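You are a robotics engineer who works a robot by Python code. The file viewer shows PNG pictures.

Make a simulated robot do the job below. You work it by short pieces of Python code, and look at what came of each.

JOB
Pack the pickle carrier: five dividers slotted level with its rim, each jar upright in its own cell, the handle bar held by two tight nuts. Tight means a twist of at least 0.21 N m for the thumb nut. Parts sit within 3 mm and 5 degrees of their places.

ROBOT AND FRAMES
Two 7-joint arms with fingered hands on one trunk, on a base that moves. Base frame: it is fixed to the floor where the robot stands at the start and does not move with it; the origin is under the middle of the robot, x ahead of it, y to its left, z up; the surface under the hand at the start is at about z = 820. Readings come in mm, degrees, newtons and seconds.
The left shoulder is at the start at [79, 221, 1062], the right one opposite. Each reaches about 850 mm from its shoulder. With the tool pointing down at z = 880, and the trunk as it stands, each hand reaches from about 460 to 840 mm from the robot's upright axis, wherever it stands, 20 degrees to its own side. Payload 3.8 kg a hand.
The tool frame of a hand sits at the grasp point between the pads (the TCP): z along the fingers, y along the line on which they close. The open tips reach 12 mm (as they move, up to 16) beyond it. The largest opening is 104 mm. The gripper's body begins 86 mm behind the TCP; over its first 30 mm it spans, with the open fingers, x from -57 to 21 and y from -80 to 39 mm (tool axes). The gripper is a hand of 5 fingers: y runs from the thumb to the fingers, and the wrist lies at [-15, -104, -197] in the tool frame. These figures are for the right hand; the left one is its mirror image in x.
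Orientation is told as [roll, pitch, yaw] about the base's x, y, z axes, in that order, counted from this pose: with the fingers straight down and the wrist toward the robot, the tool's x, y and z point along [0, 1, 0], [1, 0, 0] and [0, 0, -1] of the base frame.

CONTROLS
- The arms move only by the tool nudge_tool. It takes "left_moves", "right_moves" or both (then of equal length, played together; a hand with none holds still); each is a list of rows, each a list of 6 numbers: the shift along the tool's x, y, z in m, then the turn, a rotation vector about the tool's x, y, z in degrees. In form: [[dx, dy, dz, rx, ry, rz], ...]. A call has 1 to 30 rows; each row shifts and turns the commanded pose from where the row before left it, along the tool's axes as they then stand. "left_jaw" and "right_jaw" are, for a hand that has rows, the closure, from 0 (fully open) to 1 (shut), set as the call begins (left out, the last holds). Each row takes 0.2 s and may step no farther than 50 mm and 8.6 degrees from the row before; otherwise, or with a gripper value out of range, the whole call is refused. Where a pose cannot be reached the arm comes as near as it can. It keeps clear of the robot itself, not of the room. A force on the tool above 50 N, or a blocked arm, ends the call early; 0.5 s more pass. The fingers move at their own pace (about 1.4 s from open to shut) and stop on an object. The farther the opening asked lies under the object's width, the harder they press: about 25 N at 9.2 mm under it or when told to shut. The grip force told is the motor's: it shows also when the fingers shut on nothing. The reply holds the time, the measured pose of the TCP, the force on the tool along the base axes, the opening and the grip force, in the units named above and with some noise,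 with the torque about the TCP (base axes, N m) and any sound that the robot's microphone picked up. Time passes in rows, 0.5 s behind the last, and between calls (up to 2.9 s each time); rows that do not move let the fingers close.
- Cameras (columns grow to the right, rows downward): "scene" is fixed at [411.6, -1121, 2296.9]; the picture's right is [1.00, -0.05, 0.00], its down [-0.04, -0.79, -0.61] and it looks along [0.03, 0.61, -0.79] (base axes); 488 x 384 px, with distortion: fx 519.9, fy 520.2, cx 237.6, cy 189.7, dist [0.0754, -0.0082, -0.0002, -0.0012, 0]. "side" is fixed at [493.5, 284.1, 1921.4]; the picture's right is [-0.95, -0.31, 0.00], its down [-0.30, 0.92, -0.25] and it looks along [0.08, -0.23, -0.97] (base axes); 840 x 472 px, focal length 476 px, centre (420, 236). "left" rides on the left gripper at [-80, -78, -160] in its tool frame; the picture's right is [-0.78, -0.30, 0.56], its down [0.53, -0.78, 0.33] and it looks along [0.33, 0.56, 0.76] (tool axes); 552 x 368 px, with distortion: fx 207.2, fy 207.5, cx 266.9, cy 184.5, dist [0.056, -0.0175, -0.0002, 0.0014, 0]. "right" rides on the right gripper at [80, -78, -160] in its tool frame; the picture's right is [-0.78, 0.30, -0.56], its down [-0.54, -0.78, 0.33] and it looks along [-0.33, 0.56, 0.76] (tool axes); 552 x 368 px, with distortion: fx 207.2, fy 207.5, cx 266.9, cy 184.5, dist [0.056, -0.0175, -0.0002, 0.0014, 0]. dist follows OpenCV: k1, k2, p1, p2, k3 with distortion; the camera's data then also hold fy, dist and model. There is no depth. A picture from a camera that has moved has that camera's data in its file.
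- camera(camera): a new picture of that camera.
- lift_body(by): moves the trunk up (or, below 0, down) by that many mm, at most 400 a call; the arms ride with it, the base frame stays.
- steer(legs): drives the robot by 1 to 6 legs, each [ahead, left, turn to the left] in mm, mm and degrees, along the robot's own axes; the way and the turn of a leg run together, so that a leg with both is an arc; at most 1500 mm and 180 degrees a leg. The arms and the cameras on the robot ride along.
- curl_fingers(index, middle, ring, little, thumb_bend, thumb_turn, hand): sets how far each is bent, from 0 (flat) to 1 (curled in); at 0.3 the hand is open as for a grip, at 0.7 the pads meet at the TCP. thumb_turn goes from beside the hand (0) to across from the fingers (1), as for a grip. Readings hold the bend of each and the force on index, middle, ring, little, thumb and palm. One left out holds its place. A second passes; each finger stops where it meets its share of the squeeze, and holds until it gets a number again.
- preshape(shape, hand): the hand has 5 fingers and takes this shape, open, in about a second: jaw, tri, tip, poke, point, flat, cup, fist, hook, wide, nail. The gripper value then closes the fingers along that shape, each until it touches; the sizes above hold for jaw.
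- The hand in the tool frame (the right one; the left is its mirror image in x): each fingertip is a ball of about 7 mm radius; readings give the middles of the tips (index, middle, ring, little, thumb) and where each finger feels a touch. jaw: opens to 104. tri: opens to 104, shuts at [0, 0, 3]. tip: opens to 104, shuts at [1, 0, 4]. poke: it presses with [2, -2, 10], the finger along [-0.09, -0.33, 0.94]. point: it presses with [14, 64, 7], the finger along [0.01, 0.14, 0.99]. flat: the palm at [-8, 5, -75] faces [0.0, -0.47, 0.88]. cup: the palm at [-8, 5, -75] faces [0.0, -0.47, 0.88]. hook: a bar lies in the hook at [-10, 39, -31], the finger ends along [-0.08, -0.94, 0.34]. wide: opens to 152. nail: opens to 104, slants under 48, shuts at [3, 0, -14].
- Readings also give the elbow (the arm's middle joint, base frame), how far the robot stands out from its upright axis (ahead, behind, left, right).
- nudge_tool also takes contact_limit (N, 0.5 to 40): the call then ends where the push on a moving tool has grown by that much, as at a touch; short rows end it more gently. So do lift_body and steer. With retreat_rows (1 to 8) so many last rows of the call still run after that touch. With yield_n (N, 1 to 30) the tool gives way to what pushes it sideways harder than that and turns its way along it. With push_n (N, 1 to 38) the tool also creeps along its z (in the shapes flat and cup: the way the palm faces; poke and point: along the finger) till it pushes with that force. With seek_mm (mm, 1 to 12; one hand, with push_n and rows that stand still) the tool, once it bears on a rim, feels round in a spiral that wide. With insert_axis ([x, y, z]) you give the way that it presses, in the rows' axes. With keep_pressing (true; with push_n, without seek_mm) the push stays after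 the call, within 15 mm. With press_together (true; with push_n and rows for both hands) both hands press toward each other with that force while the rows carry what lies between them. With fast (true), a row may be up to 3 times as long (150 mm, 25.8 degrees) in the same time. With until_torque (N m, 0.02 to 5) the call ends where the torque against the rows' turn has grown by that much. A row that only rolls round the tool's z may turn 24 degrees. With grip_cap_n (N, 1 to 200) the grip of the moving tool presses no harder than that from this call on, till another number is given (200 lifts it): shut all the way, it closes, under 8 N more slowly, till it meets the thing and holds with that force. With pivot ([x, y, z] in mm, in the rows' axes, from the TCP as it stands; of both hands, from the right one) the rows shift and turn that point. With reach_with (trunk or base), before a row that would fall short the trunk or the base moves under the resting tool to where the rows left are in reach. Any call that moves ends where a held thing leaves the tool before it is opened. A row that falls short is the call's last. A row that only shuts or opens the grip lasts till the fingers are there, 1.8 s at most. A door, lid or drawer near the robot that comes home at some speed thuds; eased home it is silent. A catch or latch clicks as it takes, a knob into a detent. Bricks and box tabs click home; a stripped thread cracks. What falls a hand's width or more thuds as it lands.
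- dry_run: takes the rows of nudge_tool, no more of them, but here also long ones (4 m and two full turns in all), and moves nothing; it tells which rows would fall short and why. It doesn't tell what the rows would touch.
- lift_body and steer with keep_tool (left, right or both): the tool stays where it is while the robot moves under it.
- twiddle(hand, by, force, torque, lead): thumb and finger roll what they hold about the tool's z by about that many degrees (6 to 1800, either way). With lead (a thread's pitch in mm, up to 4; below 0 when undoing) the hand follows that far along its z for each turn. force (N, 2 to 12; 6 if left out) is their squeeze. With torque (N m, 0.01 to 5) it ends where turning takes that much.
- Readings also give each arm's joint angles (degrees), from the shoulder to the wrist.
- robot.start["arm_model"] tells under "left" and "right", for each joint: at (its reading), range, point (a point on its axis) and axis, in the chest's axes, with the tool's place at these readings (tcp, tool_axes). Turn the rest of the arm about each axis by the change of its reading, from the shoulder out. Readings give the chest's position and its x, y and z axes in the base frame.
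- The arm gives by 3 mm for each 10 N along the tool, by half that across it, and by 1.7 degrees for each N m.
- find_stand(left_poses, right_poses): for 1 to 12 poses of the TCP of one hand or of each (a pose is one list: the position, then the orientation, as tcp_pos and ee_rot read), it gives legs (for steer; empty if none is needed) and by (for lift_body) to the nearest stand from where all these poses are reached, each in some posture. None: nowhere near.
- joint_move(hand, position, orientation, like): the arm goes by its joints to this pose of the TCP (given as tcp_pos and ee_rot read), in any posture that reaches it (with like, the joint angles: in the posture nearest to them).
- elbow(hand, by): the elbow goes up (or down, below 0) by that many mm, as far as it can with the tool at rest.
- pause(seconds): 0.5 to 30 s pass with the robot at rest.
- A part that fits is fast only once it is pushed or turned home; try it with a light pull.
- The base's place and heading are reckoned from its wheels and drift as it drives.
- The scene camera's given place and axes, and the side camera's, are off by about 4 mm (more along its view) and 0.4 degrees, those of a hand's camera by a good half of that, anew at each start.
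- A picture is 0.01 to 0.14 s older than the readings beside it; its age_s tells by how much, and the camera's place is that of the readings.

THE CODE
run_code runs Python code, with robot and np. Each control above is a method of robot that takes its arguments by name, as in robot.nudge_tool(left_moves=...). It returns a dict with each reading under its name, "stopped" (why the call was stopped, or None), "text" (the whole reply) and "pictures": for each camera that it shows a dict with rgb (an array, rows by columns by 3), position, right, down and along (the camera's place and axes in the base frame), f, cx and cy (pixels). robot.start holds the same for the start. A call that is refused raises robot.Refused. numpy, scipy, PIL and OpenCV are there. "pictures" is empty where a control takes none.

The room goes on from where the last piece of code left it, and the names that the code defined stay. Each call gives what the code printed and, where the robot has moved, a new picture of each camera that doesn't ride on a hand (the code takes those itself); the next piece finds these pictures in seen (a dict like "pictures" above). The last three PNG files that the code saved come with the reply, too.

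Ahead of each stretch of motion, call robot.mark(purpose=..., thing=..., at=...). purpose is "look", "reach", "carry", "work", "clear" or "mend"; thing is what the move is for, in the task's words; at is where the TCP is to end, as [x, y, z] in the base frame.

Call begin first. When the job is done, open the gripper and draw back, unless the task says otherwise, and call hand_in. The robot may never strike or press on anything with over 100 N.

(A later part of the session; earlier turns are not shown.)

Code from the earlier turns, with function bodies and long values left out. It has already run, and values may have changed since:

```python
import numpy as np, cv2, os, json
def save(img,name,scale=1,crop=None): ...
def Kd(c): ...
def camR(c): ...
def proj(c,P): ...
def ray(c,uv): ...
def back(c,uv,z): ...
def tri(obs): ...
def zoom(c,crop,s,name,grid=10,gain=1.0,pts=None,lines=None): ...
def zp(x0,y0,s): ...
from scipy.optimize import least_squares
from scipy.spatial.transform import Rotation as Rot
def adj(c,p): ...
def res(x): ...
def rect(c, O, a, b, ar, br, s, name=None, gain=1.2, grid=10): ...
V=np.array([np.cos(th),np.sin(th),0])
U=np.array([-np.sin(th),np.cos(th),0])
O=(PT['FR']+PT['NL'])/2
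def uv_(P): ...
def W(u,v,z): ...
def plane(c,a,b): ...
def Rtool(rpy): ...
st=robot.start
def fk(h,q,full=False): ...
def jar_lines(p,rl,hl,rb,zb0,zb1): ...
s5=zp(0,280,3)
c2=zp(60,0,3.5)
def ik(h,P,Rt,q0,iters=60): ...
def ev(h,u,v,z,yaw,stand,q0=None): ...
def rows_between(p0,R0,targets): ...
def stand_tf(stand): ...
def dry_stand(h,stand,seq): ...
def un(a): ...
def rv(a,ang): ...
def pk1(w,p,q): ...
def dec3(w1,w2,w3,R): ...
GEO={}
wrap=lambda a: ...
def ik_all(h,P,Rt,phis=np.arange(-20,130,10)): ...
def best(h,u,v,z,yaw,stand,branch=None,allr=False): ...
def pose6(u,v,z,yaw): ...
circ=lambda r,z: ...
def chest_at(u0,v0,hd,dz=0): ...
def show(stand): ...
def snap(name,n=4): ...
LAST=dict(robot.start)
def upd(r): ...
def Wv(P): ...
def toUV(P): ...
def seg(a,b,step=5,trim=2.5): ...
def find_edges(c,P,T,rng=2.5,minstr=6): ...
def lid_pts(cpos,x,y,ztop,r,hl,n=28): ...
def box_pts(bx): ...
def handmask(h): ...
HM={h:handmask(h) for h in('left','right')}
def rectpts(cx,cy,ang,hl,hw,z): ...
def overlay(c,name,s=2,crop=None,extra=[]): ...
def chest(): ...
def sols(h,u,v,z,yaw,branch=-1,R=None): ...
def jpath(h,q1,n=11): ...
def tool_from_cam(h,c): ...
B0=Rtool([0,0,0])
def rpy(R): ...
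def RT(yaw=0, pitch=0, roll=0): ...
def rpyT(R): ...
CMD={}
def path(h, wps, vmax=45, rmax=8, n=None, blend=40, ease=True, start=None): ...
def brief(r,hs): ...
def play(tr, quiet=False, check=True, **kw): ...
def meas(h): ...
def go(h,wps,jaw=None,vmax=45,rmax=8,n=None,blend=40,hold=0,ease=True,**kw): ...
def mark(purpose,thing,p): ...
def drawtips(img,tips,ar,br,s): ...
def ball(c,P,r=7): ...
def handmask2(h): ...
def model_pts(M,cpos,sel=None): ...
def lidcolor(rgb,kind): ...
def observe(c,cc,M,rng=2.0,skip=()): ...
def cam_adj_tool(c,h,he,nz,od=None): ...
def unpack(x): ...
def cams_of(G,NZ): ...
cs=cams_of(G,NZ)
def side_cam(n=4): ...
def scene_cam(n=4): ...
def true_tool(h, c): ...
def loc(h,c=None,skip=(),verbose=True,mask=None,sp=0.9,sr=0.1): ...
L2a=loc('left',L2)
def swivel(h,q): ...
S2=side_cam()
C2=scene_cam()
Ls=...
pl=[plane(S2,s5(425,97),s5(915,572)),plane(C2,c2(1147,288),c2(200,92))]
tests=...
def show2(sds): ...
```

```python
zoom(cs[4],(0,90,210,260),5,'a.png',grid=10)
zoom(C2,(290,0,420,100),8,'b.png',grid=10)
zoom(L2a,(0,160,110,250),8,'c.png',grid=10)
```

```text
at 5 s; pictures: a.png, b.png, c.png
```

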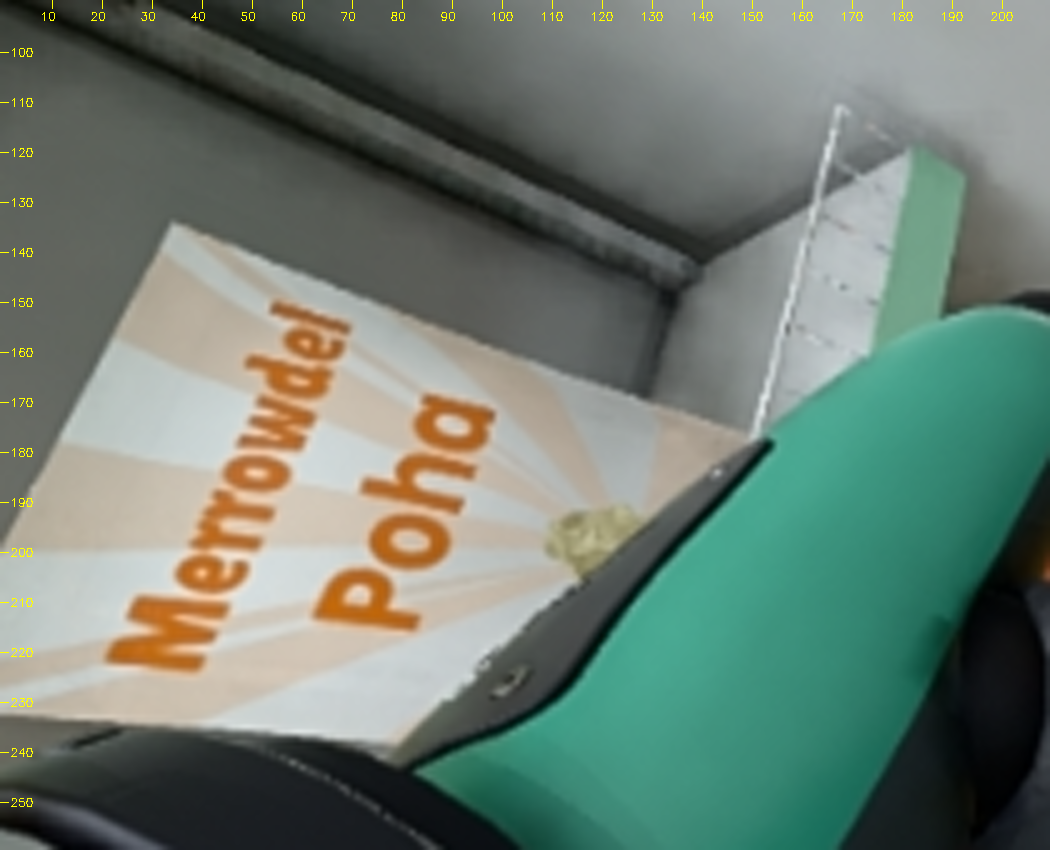

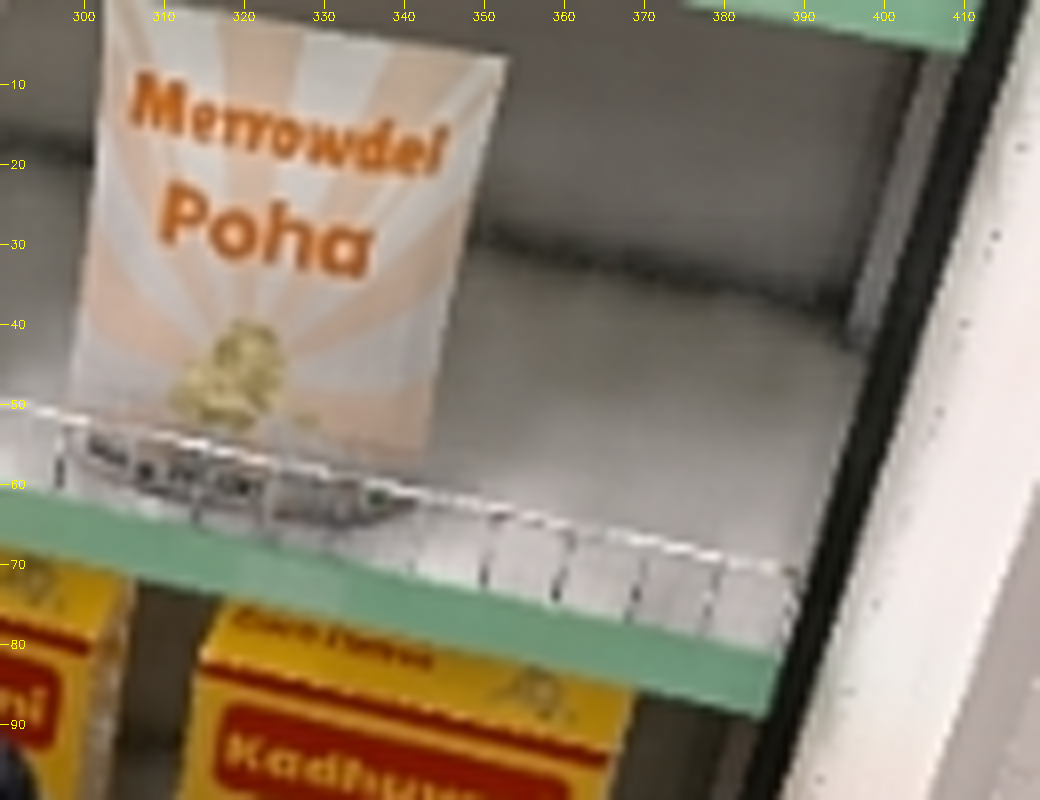

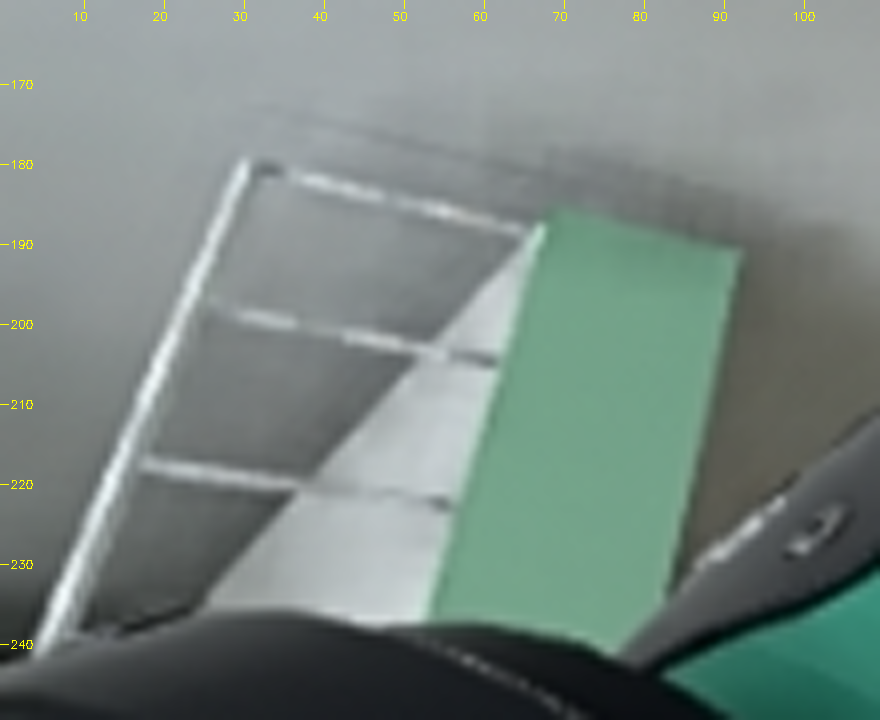

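```python
a_=zp(0,90,5); b_=zp(290,0,8); c_=zp(0,160,8)
for n,o in dict(bagtop=[(cs[4],a_(173,222)),(C2,b_(508,57))],bagprint=[(cs[4],a_(590,540)),(C2,b_(228,375)),(S2,s5(648,425))],fence=[(cs[4],a_(838,106)),(L2a,c_(246,160)),(S2,s5(382,102))],strip=[(cs[4],a_(912,146)),(L2a,c_(550,209)),(S2,s5(425,97))],stripb=[(cs[4],a_(964,177)),(L2a,c_(742,250))]).items():
    X,e=tri(o); print(n,uv_(X),e)
```

```text
bagtop [ 405.1  180.5 1217.1] [array([-0.9,  0.3]), array([0.2, 0.3])]
bagprint [ 353.6   87.  1070.8] [array([1.6, 1.6]), array([ 0.4, -1.3]), array([ 0.1, -2.2])]
fence [ 351.3  361.1 1023. ] [array([0.2, 0. ]), array([-0.5,  0.8]), array([-0.2, -0.6])]
strip [346.4 364.2 978.5] [array([ 0.6, -0.2]), array([-1. ,  0.5]), array([-0.2,  0.2])]
stripb [351.7 370.4 940.6] [array([ 0.1, -0.3]), array([-0.1,  0.5])]
at 5 s; pictures: none, as the robot has not moved
```

```python
def follow(h,q0,poses,ch=None):
    cp,cr=ch or chest(); q=np.array(q0,float); out=[]
    for P,R in poses:
        q,e,pts=ik(h,cr.T@(P-cp),cr.T@R,q); out.append((q.copy(),e,uv_(cp+cr@pts[3])))
    return out
tr=path('left',[(W(16.5,126,915),RT())],vmax=5,start=(np.array([673,132.7,1091.]),Rtool([0,0,-20.07])))
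o=follow('left',st['left_joint angles'],tr); print(np.round(o[-1][0],1),o[-1][2],swivel('left',o[-1][0]),LAST['left_joint angles'])
tr=path('left',[(W(56,127,856),RT(0,12)),(W(56,127,930),RT()),(W(17,27,930),RT()),(W(17,27,865),RT())],vmax=15)
for q,e,el in follow('left',LAST['left_joint angles'],tr)[::3]: print(np.round(q),el,swivel('left',q))
```

```text
[ 68.5  49.8 -39.8 116.   50.  -92.3  43. ] [ 239.2 -186.1  963.1] 60.6 [77.4, 55.3, -51.0, 116.4, 54.8, -87.0, 47.8]
[ 77.  55. -51. 115.  56. -87.  46.] [ 255.5 -192.   995.5] 69.2
[ 76.  55. -52. 107.  61. -88.  40.] [ 253.7 -191.4  991.2] 68.4
[ 76.  60. -49. 114.  60. -85.  42.] [ 268.8 -210.  1002.5] 68.9
[ 76.  64. -47. 123.  61. -86.  48.] [ 279.8 -227.2 1010.8] 71.1
[ 74.  68. -46. 132.  62. -88.  54.] [ 288.2 -243.4 1015.9] 74.2
[ 70.  71. -48. 138.  58. -84.  58.] [ 294.4 -260.7 1013.5] 77.6
[ 66.  72. -51. 138.  53. -81.  59.] [ 295.6 -267.5 1008.4] 78.8
at 5 s; pictures: none, as the robot has not moved
```

```python
def leg_to(u,v,hd):
    x,y,a=LAST['robot x, y, heading']; t=np.radians(hd-22.5-a)
    d=Rot.from_euler('z',-a,degrees=True).as_matrix()[:2,:2]@(W(u,v,0)[:2]-[x,y])
    Vm=np.eye(2) if abs(t)<1e-6 else np.array([[np.sin(t)/t,-(1-np.cos(t))/t],[(1-np.cos(t))/t,np.sin(t)/t]])
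    al=np.linalg.solve(Vm,d); return [float(al[0]),float(al[1]),float(np.degrees(t))]
lg=leg_to(-260,-415,4); print(lg)
mark('reach','long divider behind the carrier',W(56,127,856))
r=upd(robot.steer(legs=[lg],keep_tool='left')); brief(r,['left','right'])
print(r['stands out'],r['robot x, y, heading'],uv_(r['robot x, y, heading'][:2]+[0]),r['chest position'])
L3=loc('left',sp=3,sr=.3); R3c=loc('right',mask=HM['right'],sp=3,sr=.3)
```

```text
[8.352722339474694, -59.01279382513668, 1.3999999999999986]
left t 7.0 tcp [ 14.9 123.4 913.8] cmd [ 16.5 126.  915. ] rot [ 0.  -0.1  0.1] F [-0.3, -0.5, 0.1] M [0.04, 0.02, -0.01] w 15.3 g 0.0 ff [0.0, 0.1, 0.0, 0.1, 0.1, 0.1] 
   q [74.2, 63.2, -47.5, 116.5, 59.8, -81.6, 41.3] elbow [ 224.4 -226.2 1006.3] stopped None
right t 7.0 tcp [-453.8  115.5 1116.6] cmd [-405.8  100.1 1115.1] rot [0.  0.2 3.9] F [0.0, 0.4, 0.1] M [0.01, 0.0, 0.03] w 103.6 g 0.1 ff [0.0, 0.0, 0.0, 0.0, 0.0, 0.0] 
   q [100.8, 49.3, -39.9, 107.4, -110.3, 112.7, -137.2] elbow [-669.7 -101.1 1072.8] stopped None
[611.0, 369.0, 549.0, 510.0] [88.1, 107.9, -18.3] [-267.6 -413.2    0. ] [128.9, 99.9, 1072.6]
left n 150 nz [-1.21  0.46 -0.49  0.   -0.05 -0.07] true tcp [ 15.6 126.2 913.2] [ 0.08 -0.14  0.08] cmd [ 16.5 126.  915. ] [0. 0. 0.] true-cmd [-0.9  0.2 -1.8]
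right n 106 nz [ 1.36 -0.3   0.03  0.08 -0.03  0.09] true tcp [-454.1  117.5 1116. ] [0.08 0.13 3.91] cmd [-405.8  100.1 1115.1] [0.   0.   2.43] true-cmd [-48.3  17.4   0.9]
at 7 s; pictures: scene, side
```

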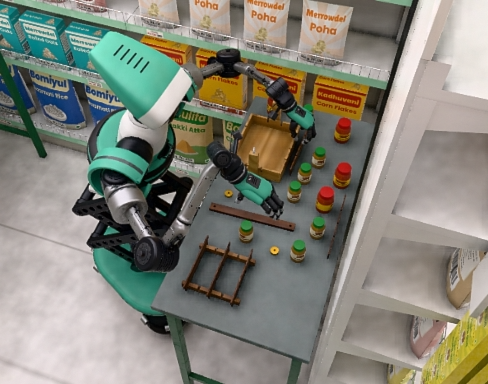

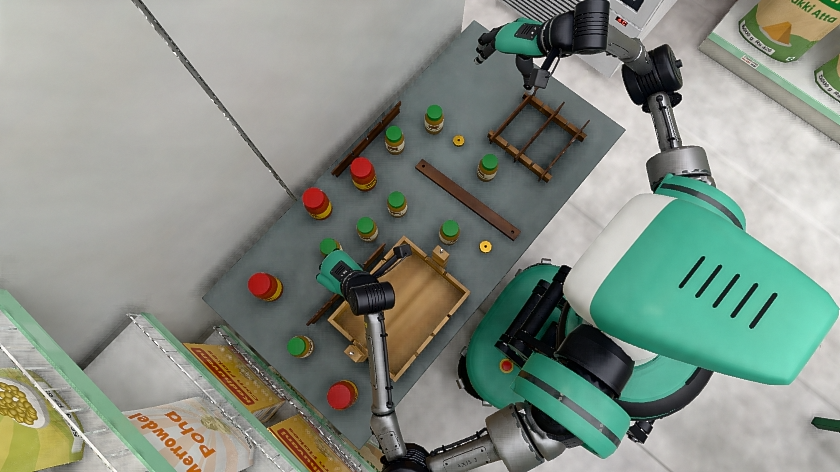

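```python
CMD['left']=list(L3['tool']); CMD['right']=list(R3c['tool'])
Rg=RT(-1.3,12)
r=go('left',[(W(56,128,895),Rg),(W(56,128,875),Rg)],blend=15,vmax=25,rmax=6)
L4=loc('left'); print(r['left_fingertips'])
def tips_w(h,c): p,R=c['tool']; return np.array(LAST[h+'_fingertips'])@R.T+p
print(np.round(toUV(tips_w('left',L4)),1))
t=tips_w('left',L4)
zoom(L4,(185,130,400,320),6,'a.png',gain=1.8,lines=[ball(L4,t[i]) for i in(0,1,4)]+[Wv([(163.5,127,860),(-87,121.3,860),(-87,125.3,860),(163.5,131,860),(163.5,127,860)])])
```

```text
left t 8.4 tcp [ 55.7 126.5 875.3] cmd [ 56. 128. 875.] rot [ 0.2 12.  -1.2] F [-0.3, 0.2, 0.3] M [0.02, 0.01, 0.0] w 15.3 g 0.1 ff [0.1, 0.0, 0.1, 0.0, 0.1, 0.0] 
   q [74.2, 60.6, -48.9, 103.9, 66.4, -85.5, 29.9] elbow [ 216.2 -217.3  999.9] stopped None
   extra {"left joints allow a turn about the tool's z of": [110.0, -140.0]}
left n 120 nz [ 0.3   0.01 -0.19  0.02  0.03  0.01] true tcp [ 55.7 128.8 874.7] [ 0.1  11.95 -1.28] cmd [ 56. 128. 875.] [-0.  12.  -1.3] true-cmd [-0.3  0.8 -0.3]
[[-8.3, 14.4, 3.7], [9.2, 15.1, 4.4], [25.6, -6.9, -55.1], [36.2, -8.2, -62.7], [-0.6, -15.5, 3.2]]
[[ 47.1 141.9 868.1]
 [ 64.6 142.8 867.3]
 [ 81.1 134.  930.1]
 [ 91.7 134.5 937.8]
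 [ 55.4 112.9 874.8]]
at 8 s; pictures: scene, side, a.png
```

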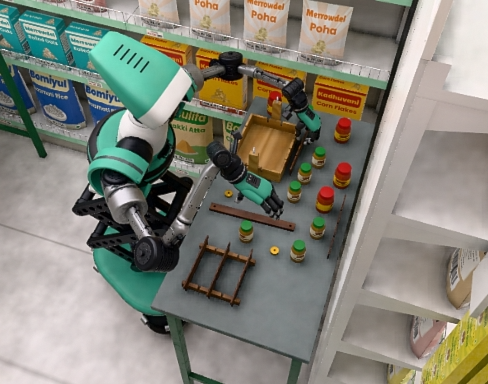

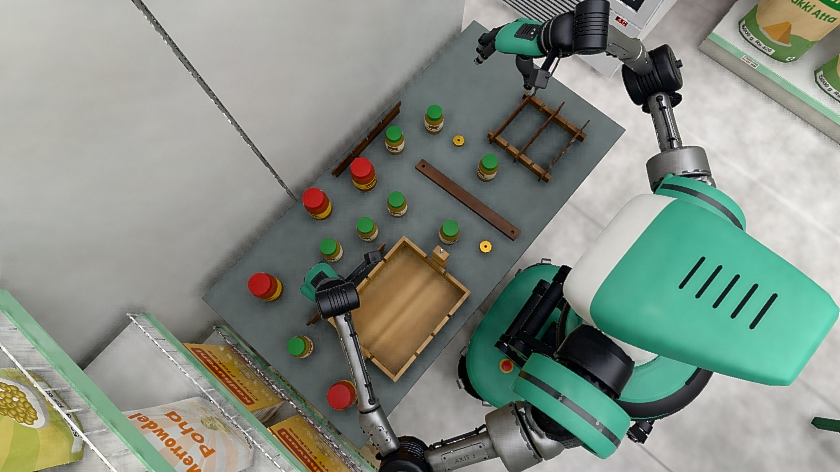

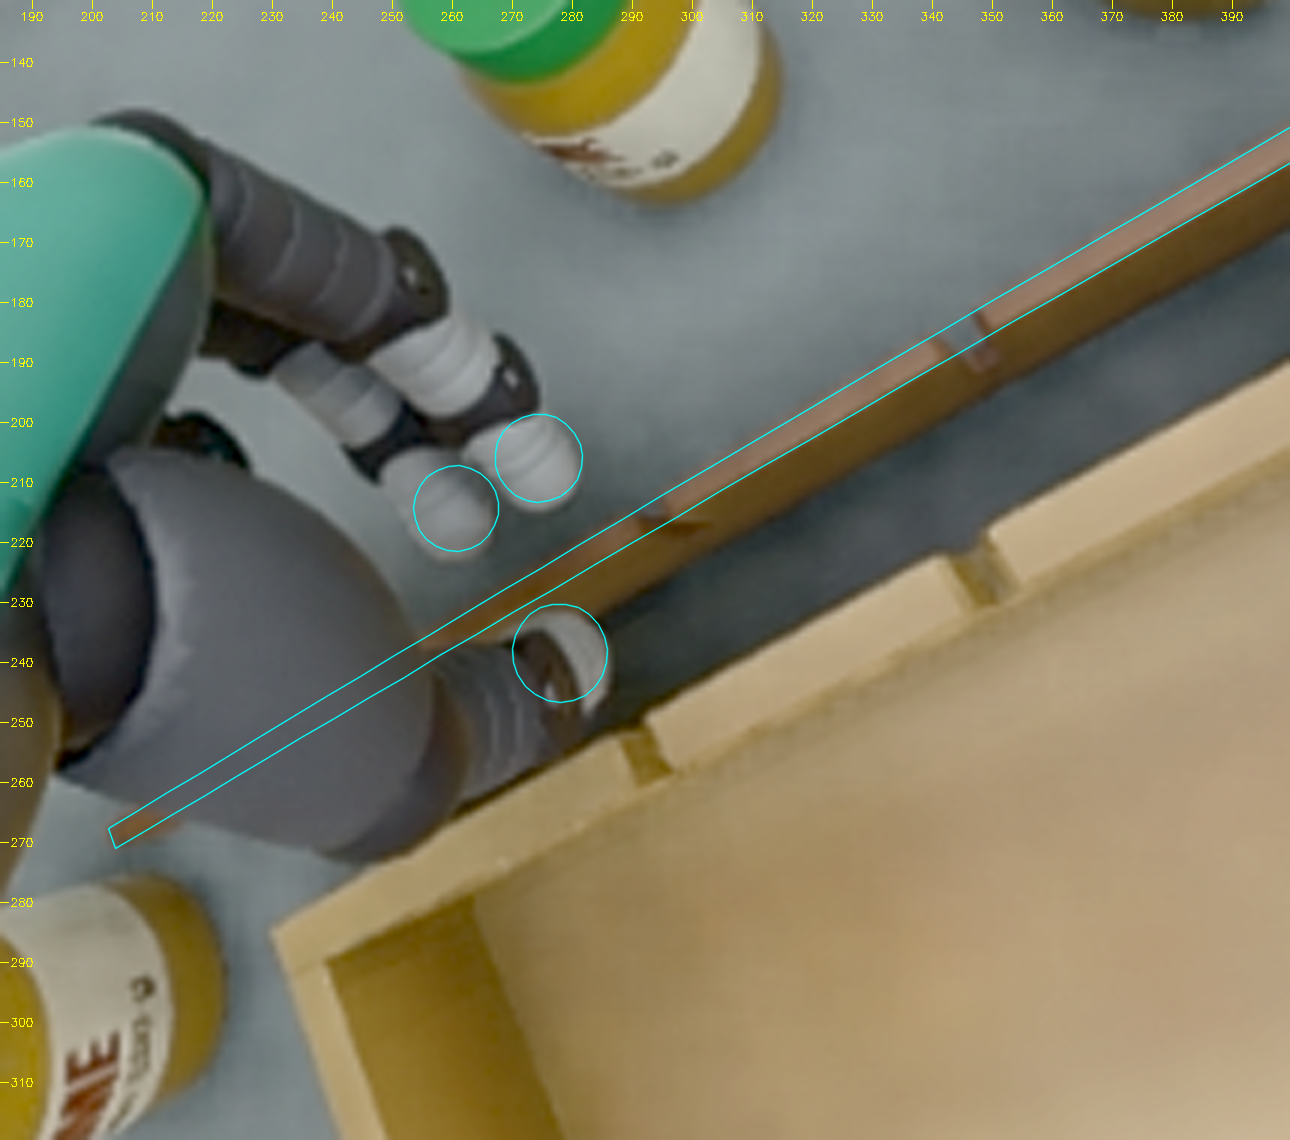

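```python
CMD['left']=list(L4['tool'])
r=go('left',[(W(55.7,130.2,868),Rg),(W(55.7,130.2,855.7),Rg)],blend=3,vmax=6,contact_limit=3)
if r['stopped'] is None:
    r=play({'left':[tuple(CMD['left'])]},left_jaw=1.0,grip_cap_n=20); print(r['left_fingertips'])
L5=loc('left'); t=tips_w('left',L5); print(np.round(toUV(t),1))
zoom(L5,(170,100,480,320),4,'a.png',gain=1.8,lines=[ball(L5,t[i]) for i in(0,1,4)]+[Wv([(163.5,127,860),(-87,121.3,860),(-87,125.3,860),(163.5,131,860),(163.5,127,860)])])
```

```text
left t 9.8 tcp [ 56.7 127.2 857.1] cmd [ 55.7 130.2 855.7] rot [ 0.3 12.  -1.1] F [-0.5, -0.3, 1.4] M [0.07, 0.08, 0.05] w 15.2 g 0.1 ff [0.0, 0.1, 0.0, 0.0, 1.1, 0.0] 
   q [72.1, 61.0, -49.5, 104.1, 65.2, -83.2, 30.1] elbow [ 216.1 -216.8  995.2] stopped None
   extra {'left_touch': [None, None, None, None, [-0.9, -31.9, -12.2]], "left joints allow a turn about the tool's z of": [110.0, -140.0]}
left t 11.1 tcp [ 56.7 126.2 855.6] cmd [ 55.7 130.2 855.7] rot [ 0.3 12.  -1.2] F [-0.3, 0.5, -0.2] M [0.01, -0.05, 0.0] w 0.0 g 19.3 ff [9.7, 11.3, 0.0, 0.0, 21.2, 0.0] 
   q [72.0, 61.0, -49.5, 104.1, 65.2, -83.1, 30.1] elbow [ 216.1 -216.8  995.2] stopped None
   extra {'left_mean force': [0.37, -0.23, 0.33], 'left_touch': [[-11.5, 1.5, 3.6], [6.6, 2.9, 4.1], None, None, [-1.7, -2.0, 2.9]], 'right_mean force': [-0.02, -0.06, -0.05], "left joints allow a turn about the tool's z of": [110.0, -140.0]}
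[[-10.4, 6.5, 3.5], [5.4, 7.3, 4.4], [24.4, -6.8, -59.6], [36.3, -7.9, -64.9], [-0.7, -6.7, 3.0]]
left n 114 nz [ 0.64 -0.84 -0.15 -0.03  0.02  0.02] true tcp [ 56.3 128.9 855.5] [ 0.09 11.85 -1.27] cmd [ 55.7 130.2 855.7] [-0.  12.  -1.3] true-cmd [ 0.6 -1.3 -0.2]
[[ 45.8 134.3 850.7]
 [ 61.6 135.3 849.7]
 [ 80.5 135.1 915.3]
 [ 92.4 135.3 920.7]
 [ 55.8 121.7 853.9]]
at 11 s; pictures: scene, side, a.png
```

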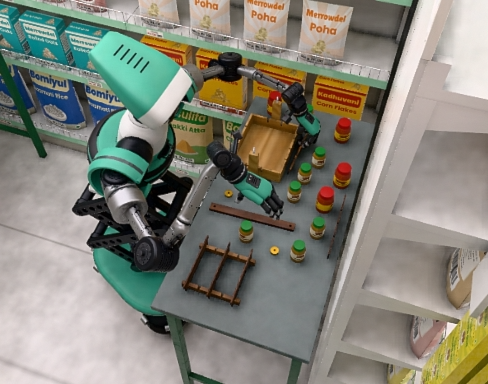

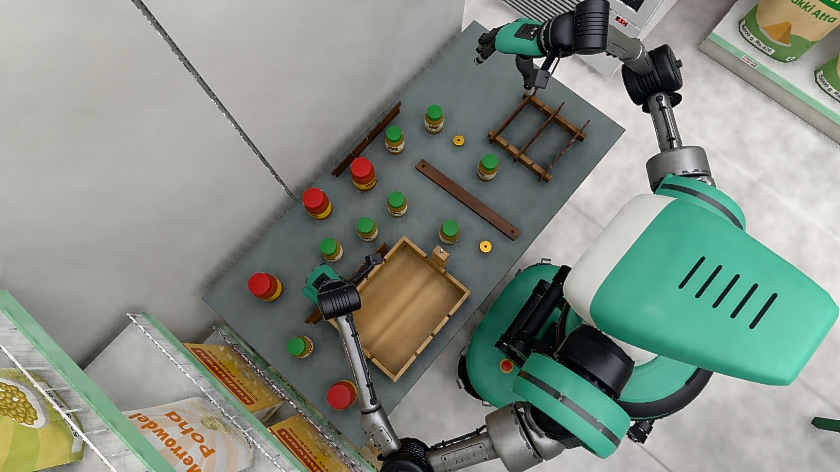

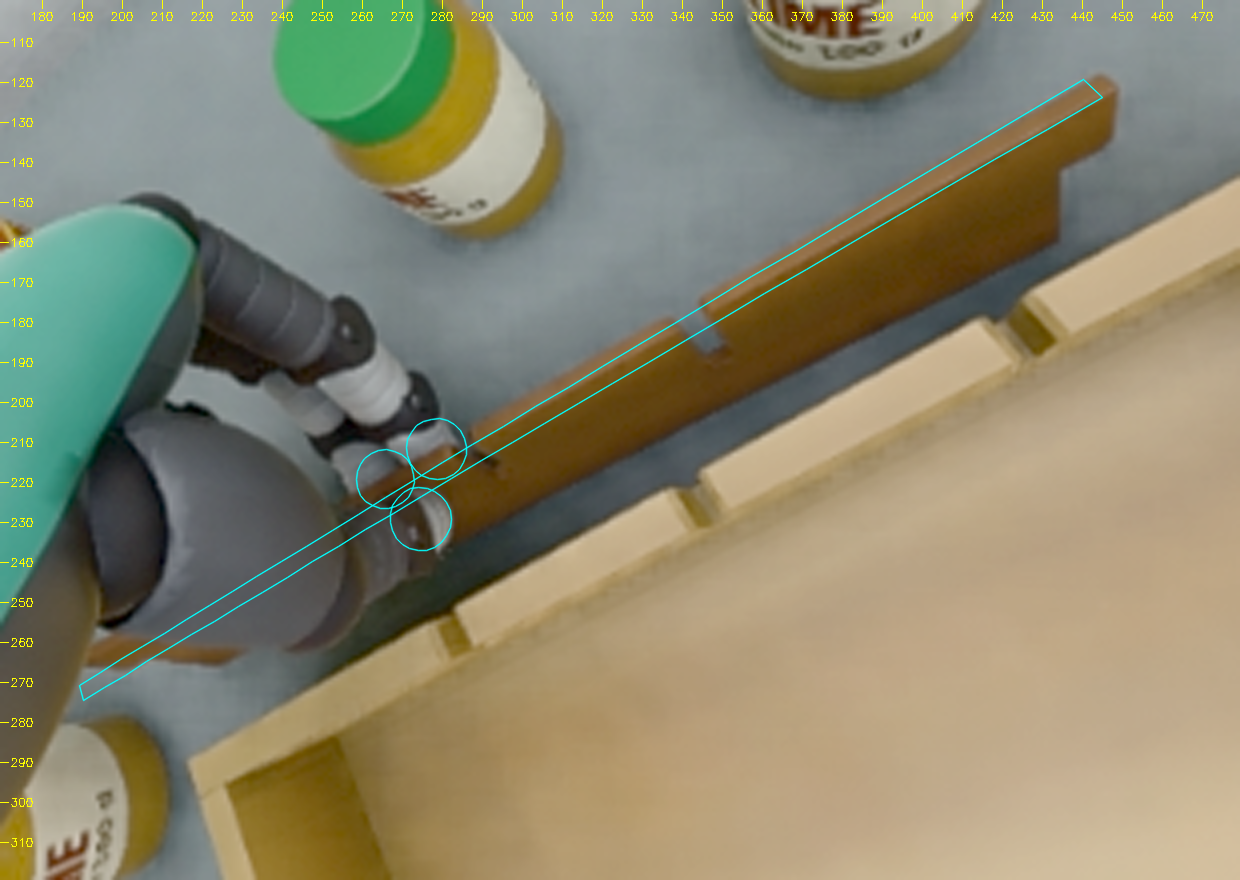

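```python
DIM={'L':np.array([125,116.5,40,15,4,3.]),'S':np.array([98,89.5,40,15,4,3.])}
def plate_frame(x):
    # x: u,v,z of the top edge's middle, yaw, tilt about its length, pitch (degrees)
    R=RT(0)@B0.T@Rot.from_euler('ZXY',[x[3],x[5],x[4]],degrees=True).as_matrix()
    return Wv(x[:3])[0],R   # local: x=across, y=along, z=up
def plate_par(P,R):
    e=Rot.from_matrix((RT(0)@B0.T).T@R).as_euler('ZXY',degrees=True); return np.r_[toUV(P)[0],e[0],e[2],e[1]]
def plate_local(kind,d,cl,parts='all'):
    hl,hb,H,he,t,nw=d; s=np.sign(cl[0]); xn=s*t/2; xf=-xn; P=[];T=[];lab=[]
    def add(a,b,n,l):
        for q in np.linspace(a,b,n): P.append(q); T.append(un(np.array(b)-np.array(a))); lab.append(l)
    nt=[-54,0,54] if kind=='L' else [-27,27]
    def runs(lo,hi,cut):
        br=[lo]+[v for c in cut for v in(c-6.5,c+6.5)]+[hi]; return list(zip(br[::2],br[1::2]))
    for a,b in runs(-hl+3,hl-3,nt if kind=='L' else []):
        n=(9 if kind=='L' else 40); add([xn,a,0],[xn,b,0],n,0); add([xf,a,0],[xf,b,0],n,1)
    for a,b in runs(-hb+4,hb-4,nt if kind=='S' else []): add([xn,a,-H],[xn,b,-H],9,2)
    for e in(1,-1):
        xs=xf if e*cl[1]>hl else xn
        add([xs,e*hl,-3],[xs,e*hl,-he+3],4,3); add([xs,e*hb,-he-7],[xs,e*hb,-H+3],5,4); add([xn,e*(hb+2.5),-he],[xn,e*(hl-2.5),-he],2,5)
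        add([-.5,e*hl,0],[.5,e*hl,0],2,6)
    for c in nt:
        for e in(1,-1):
            if kind=='L': add([-.5,c+e*nw,0],[.5,c+e*nw,0],2,7)
            else: add([xn,c+e*nw,-H+3],[xn,c+e*nw,-H+12],3,8)
    return np.array(P),np.array(T),np.array(lab)
def plate_outline(kind,x,d=None):
    hl,hb,H,he,t,nw=DIM[kind] if d is None else d; P,R=plate_frame(x); out=[]
    top=[(-hl,0)]+([q for c in(-54,0,54) for q in((c-nw,0),(c-nw,-20),(c+nw,-20),(c+nw,0))] if kind=='L' else [])+[(hl,0)]
    bot=[(hl,-he),(hb,-he),(hb,-H)]+([q for c in(27,-27) for q in((c+nw,-H),(c+nw,-20),(c-nw,-20),(c-nw,-H))] if kind=='S' else [])+[(-hb,-H),(-hb,-he),(-hl,-he),(-hl,0)]
    for s in(-1,1): out.append(np.array([[s*t/2,a,b] for a,b in (top+bot)])@R.T+P)
    return out
def brown(x): return (x[:,0]>1.15*x[:,1])&(x[:,1]>1.02*x[:,2])
def fit_plate(kind,cams,x0,rngs=(4,2.5,1.5,1.2),fitdim=False,prior=(5,5,5,3,6,3),labs=None,zmin=None,verbose=True):
    x0=np.array(x0,float); x=np.r_[x0,DIM[kind]]
    for rng in rngs:
        P0_,R0=plate_frame(x[:6]); obs=[]
        for c in cams:
            cl=R0.T@(c['position']-P0_); Pl,Tl,lab=plate_local(kind,x[6:],cl); Pw=Pl@R0.T+P0_
            e,n,ok,s=find_edges(c,Pw,Tl@R0.T,rng)
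            pxmm=np.linalg.norm(proj(c,P0_+R0[:,0])-proj(c,P0_))
            if pxmm<0.75: ok&=np.isin(lab,[1,2,6])
            if labs is not None: ok&=np.isin(lab,labs)
            if zmin is not None: ok&=Pw[:,2]>zmin
            H,Wd=c['rgb'].shape[:2]; smp=lambda q:c['f32'][np.clip(np.round(q[:,1]).astype(int),0,H-1),np.clip(np.round(q[:,0]).astype(int),0,Wd-1)]
            ok&=brown(smp(e+1.2*n))|brown(smp(e-1.2*n))
            obs.append((c,cl,e,n,ok,lab))
        def f(y,raw=False):
            P0_,R0=plate_frame(y[:6]); r=[]; d_=y[6:] if fitdim else x[6:]
            for c,cl,e,n,ok,lab in obs:
                Pl=plate_local(kind,d_,cl)[0][ok]; d=np.einsum('ij,ij->i',proj(c,Pl@R0.T+P0_)-e[ok],n[ok])
                r.append(d if raw else np.sign(d)*np.sqrt(np.log1p((d/(0.3*max(1,rng/1.5)))**2)))
            if raw: return r
            return np.concatenate(r+[(y[:6]-x0)/prior]+([(y[6:]-DIM[kind])/2] if fitdim else []))
        s=least_squares(f,x if fitdim else x[:6],max_nfev=15); x=s.x if fitdim else np.r_[s.x,x[6:]]
    if verbose:
        sd=np.sqrt(np.diag(np.linalg.inv(s.jac.T@s.jac)))
        print('plate',np.round(x if fitdim else x[:6],2),'sd',np.round(sd[:6],2),[(len(d),round(float(np.median(np.abs(d))),2)) for d in f(s.x,True) if len(d)])
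    return x if fitdim else x[:6]
x=fit_plate('L',[L2a,L3,L4,cs[4],cs[6]],[38.3,126.2,860,-1.3,0,0],rngs=(1.5,1.2),fitdim=True)
DIM['L']=x[6:].copy()
xa=fit_plate('L',[L5],[37,129,860,-3,8,0])
zoom(L5,(170,100,480,320),4,'a.png',gain=1.8,lines=plate_outline('L',xa))
zoom(L4,(170,100,480,320),4,'b.png',gain=1.8,lines=plate_outline('L',x[:6]))
```

```text
plate [ 38.14 126.28 860.55  -1.37   0.08   0.04 125.43 117.34  39.13  16.24   3.84   3.89] sd [0.13 0.1  0.29 0.04 0.3  0.1 ] [(59, 0.08), (59, 0.08), (60, 0.08), (13, 0.58), (14, 0.1)]
plate [ 37.88 128.32 866.53  -2.96  16.77   0.72] sd [0.14 0.21 0.79 0.09 0.21 0.3 ] [(54, 0.11)]
at 11 s; pictures: a.png, b.png
```

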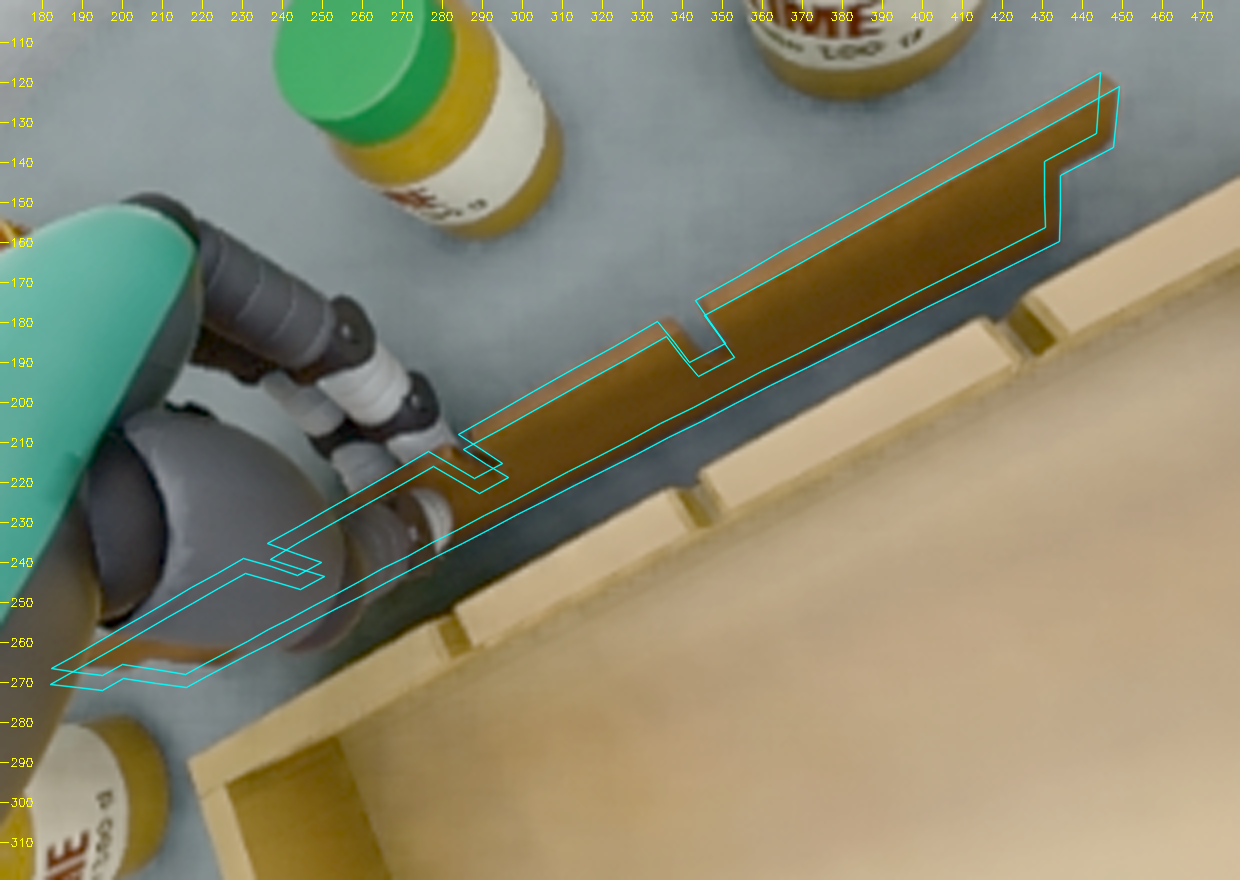

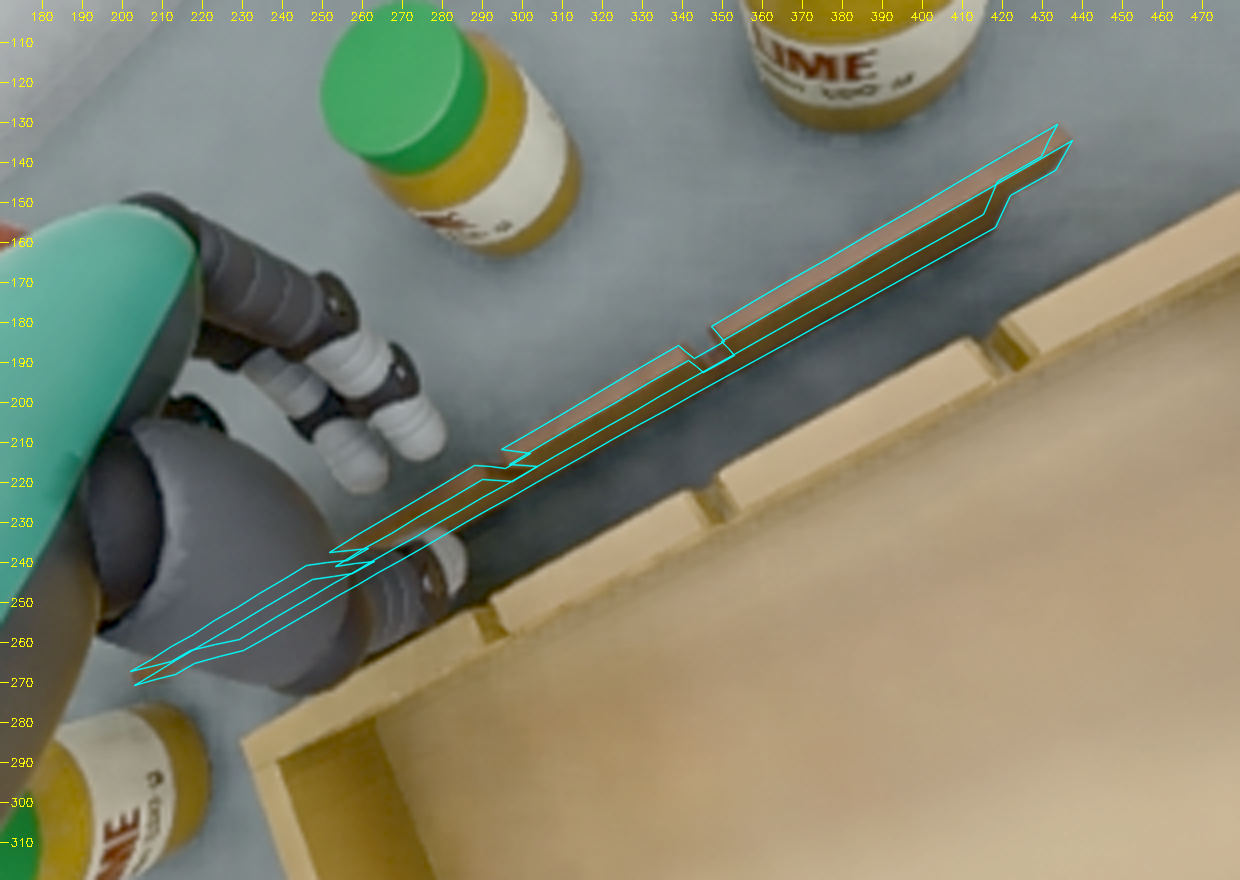

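```python
DIM['L']=np.array([125.3,117.2,39.5,16,3.9,3.3])
S5=side_cam()
xa=fit_plate('L',[L5,S5],[37.9,128.3,862,-3,16,0],prior=(3,3,1.0,2,3,1),rngs=(2.5,1.5,1.2))
def inhand(tool,x):
    P,R=plate_frame(x); return tool[1].T@(P-tool[0]),tool[1].T@R
def tool_for(ih,x):
    P,R=plate_frame(x); Rt=R@ih[1].T; return P-Rt@ih[0],Rt
def plate_at(tool,ih): return plate_par(tool[0]+tool[1]@ih[0],tool[1]@ih[1])
IH=inhand(L5['tool'],xa); print(IH[0])
CMD['left']=list(L5['tool'])
tg=tool_for(IH,[-1,27.1,919,0.08,0,0]); print(uv_(tg[0]),rpyT(tg[1]))
mark('carry','long divider',tool_for(IH,[-1,27.1,871.4,0.08,0,0])[0])
r=go('left',[(CMD['left'][0]+[0,0,30],CMD['left'][1]),tool_for(IH,[36,126,932,-2,4,0]),tool_for(IH,[-1,35,930,0,0,0]),tg],blend=[15,20,10],vmax=30,rmax=6)
print(r['left_fingertips'],r['stands out'])
L6=loc('left'); S6=side_cam()
xb=fit_plate('L',[L6,S6],plate_at(L6['tool'],IH),prior=(3,3,3,2,3,2))
zoom(L6,(150,80,500,330),4,'a.png',gain=1.8,lines=plate_outline('L',xb))
zoom(S6,(320,230,480,390),7,'b.png',gain=1.5,lines=plate_outline('L',xb))
```

```text
plate [ 37.27 129.02 863.52  -3.09  16.69   0.14] sd [0.15 0.18 0.67 0.08 0.22 0.27] [(54, 0.13), (16, 0.26)]
[-19.03058991  -1.14011689  -7.99109319]
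[ 18.   28.3 910.9] [-0.5718509  -4.82467804  1.83594607]
left t 13.6 tcp [ 18.6  25.2 913. ] cmd [ 18.   28.3 910.9] rot [-0.9 -4.6  1.8] F [-0.4, -0.1, -0.2] M [0.03, 0.01, 0.01] w 0.0 g 20.0 ff [9.7, 10.5, 0.0, 0.0, 20.2, 0.0] 
   q [63.3, 87.8, -40.7, 140.6, 63.3, -70.0, 54.8] elbow [ 256.7 -331.6 1061.7] stopped None
   extra {'left_touch': [[-9.2, 3.0, 3.7], [6.4, 0.9, 3.1], None, None, [-2.6, -1.9, 3.4]], "left joints allow a turn about the tool's z of": [220.0, -110.0]}
[[-8.8, 7.1, 3.2], [7.4, 6.2, 2.7], [24.4, -4.4, -65.0], [37.0, -6.5, -70.9], [-2.4, -7.1, 3.9]] [590.0, 369.0, 580.0, 510.0]
left n 147 nz [-0.21  1.05 -0.77  0.06 -0.04 -0.03] true tcp [ 18.4  27.7 911.3] [-0.89 -4.64  1.83] cmd [ 18.   28.3 910.9] [-0.57 -4.82  1.84] true-cmd [ 0.4 -0.6  0.3]
plate [ -1.06  24.52 918.66   2.85   0.33  -5.53] sd [0.15 0.29 0.51 0.13 0.96 0.28] [(19, 0.04), (22, 0.37)]
at 14 s; pictures: scene, side, a.png, b.png
```

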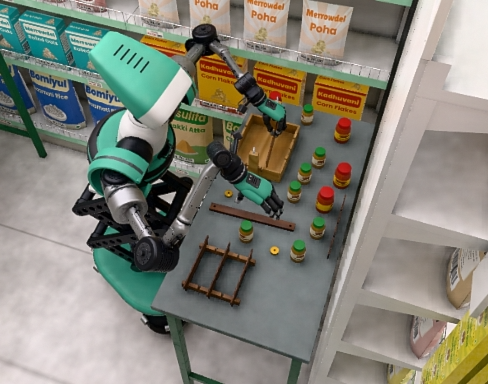

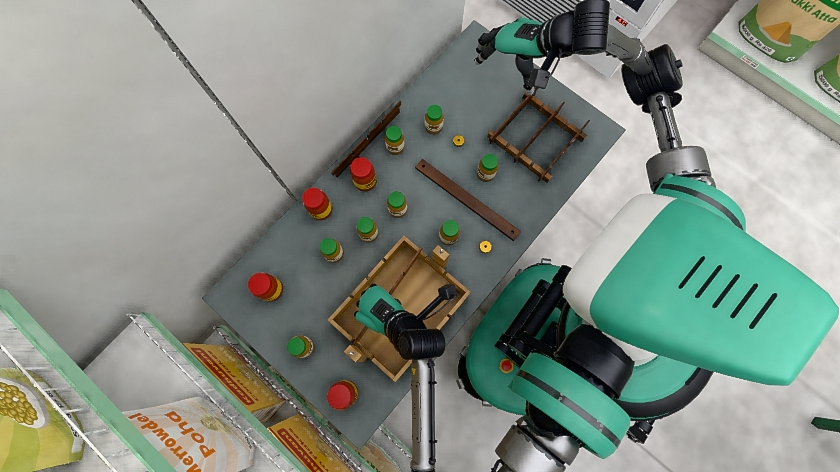

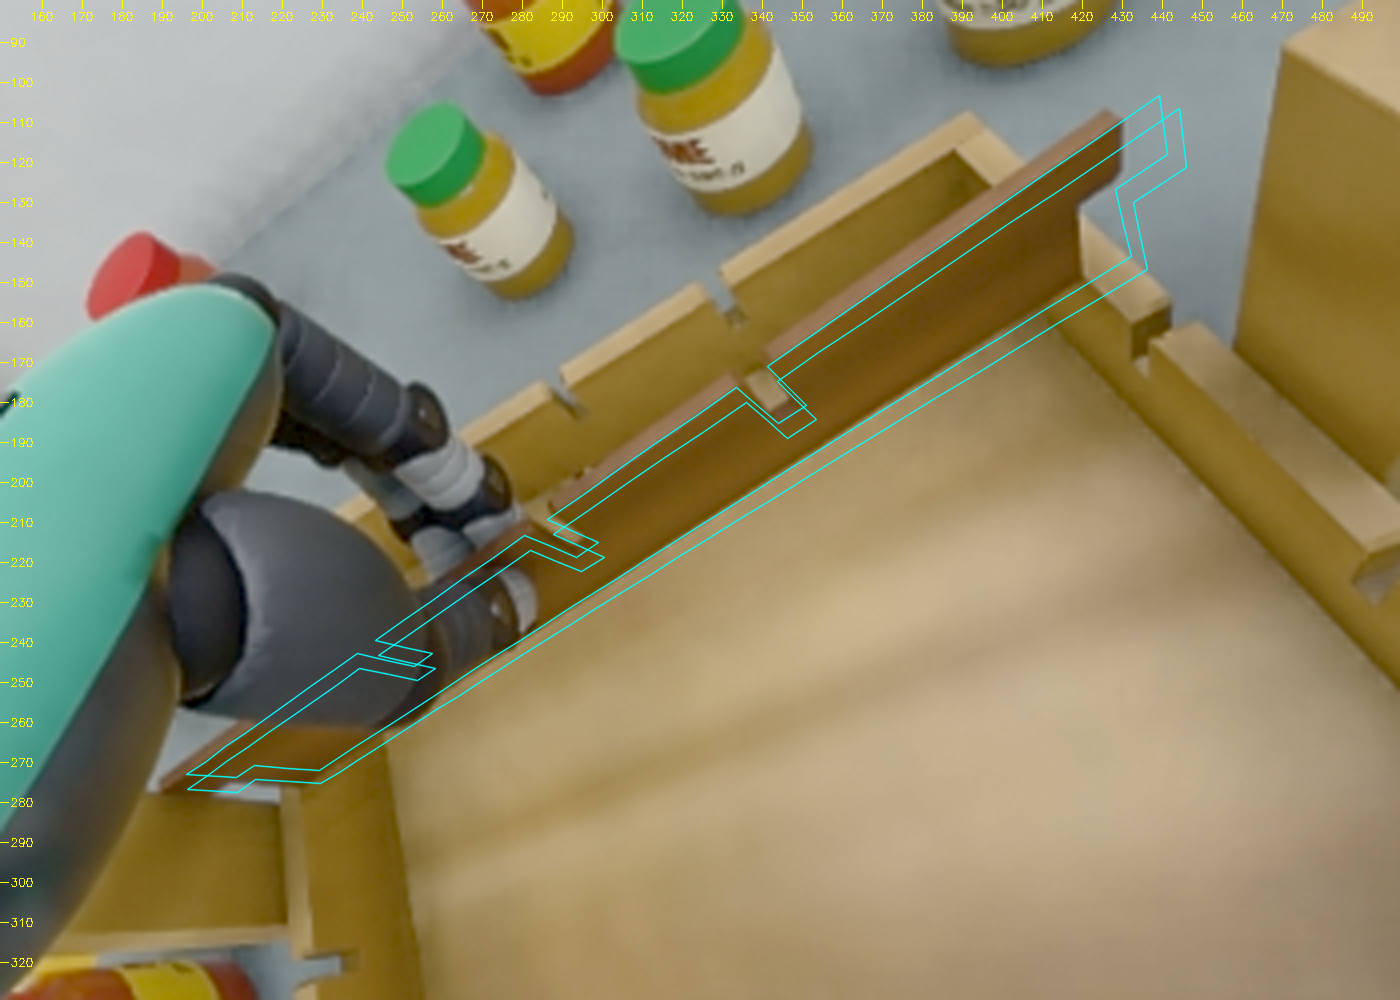

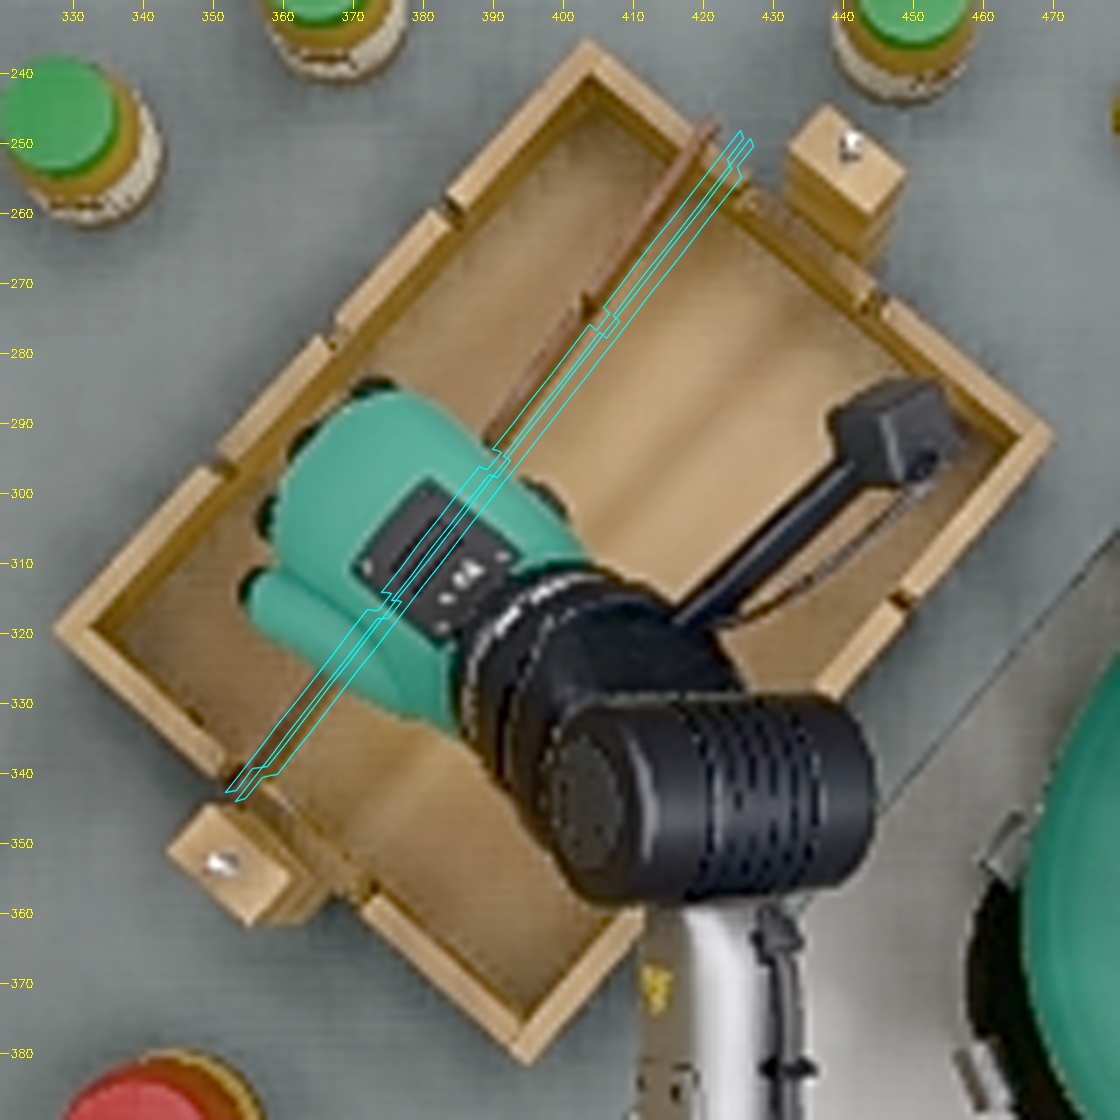

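```python
def init_plate(kind,pts,x0,prior=(5,5,4,8,6,4)):
    def f(x):
        P,R=plate_frame(x); return np.concatenate([(proj(c,P+R@np.array(l))[0]-uv)/0.7 for c,l,uv in pts]+[(x-x0)/prior])
    return least_squares(f,x0).x
a_=zp(150,80,4); b_=zp(320,230,7)
x0=init_plate('L',[(L6,(0,-125.3,0),a_(1114,114)),(L6,(0,125.3,0),a_(161,788)),(S6,(0,-125.3,0),b_(714,122)),(L6,(-2,-117.2,-39.5),a_(1081,284))],plate_at(L6['tool'],IH)); print(x0)
xb=fit_plate('L',[L6,S6],x0,prior=(3,3,3,2,3,2),rngs=(2,1.5,1.2))
zoom(L6,(150,80,500,330),4,'a.png',gain=1.8,lines=plate_outline('L',xb))
zoom(S6,(320,230,480,390),7,'b.png',gain=1.5,lines=plate_outline('L',xb))
rect(S6,W(0,0,871.4),-U,V,(-160,160),(-115,115),4,'c.png')
```

```text
[ -0.65781624  29.59268025 915.90661929   6.1207119    0.58817258  -0.38487313]
plate [ -0.69  29.41 917.13   6.03  -1.45  -0.59] sd [0.14 0.17 0.29 0.08 0.33 0.16] [(51, 0.06), (22, 0.19)]
at 14 s; pictures: a.png, b.png, c.png
```

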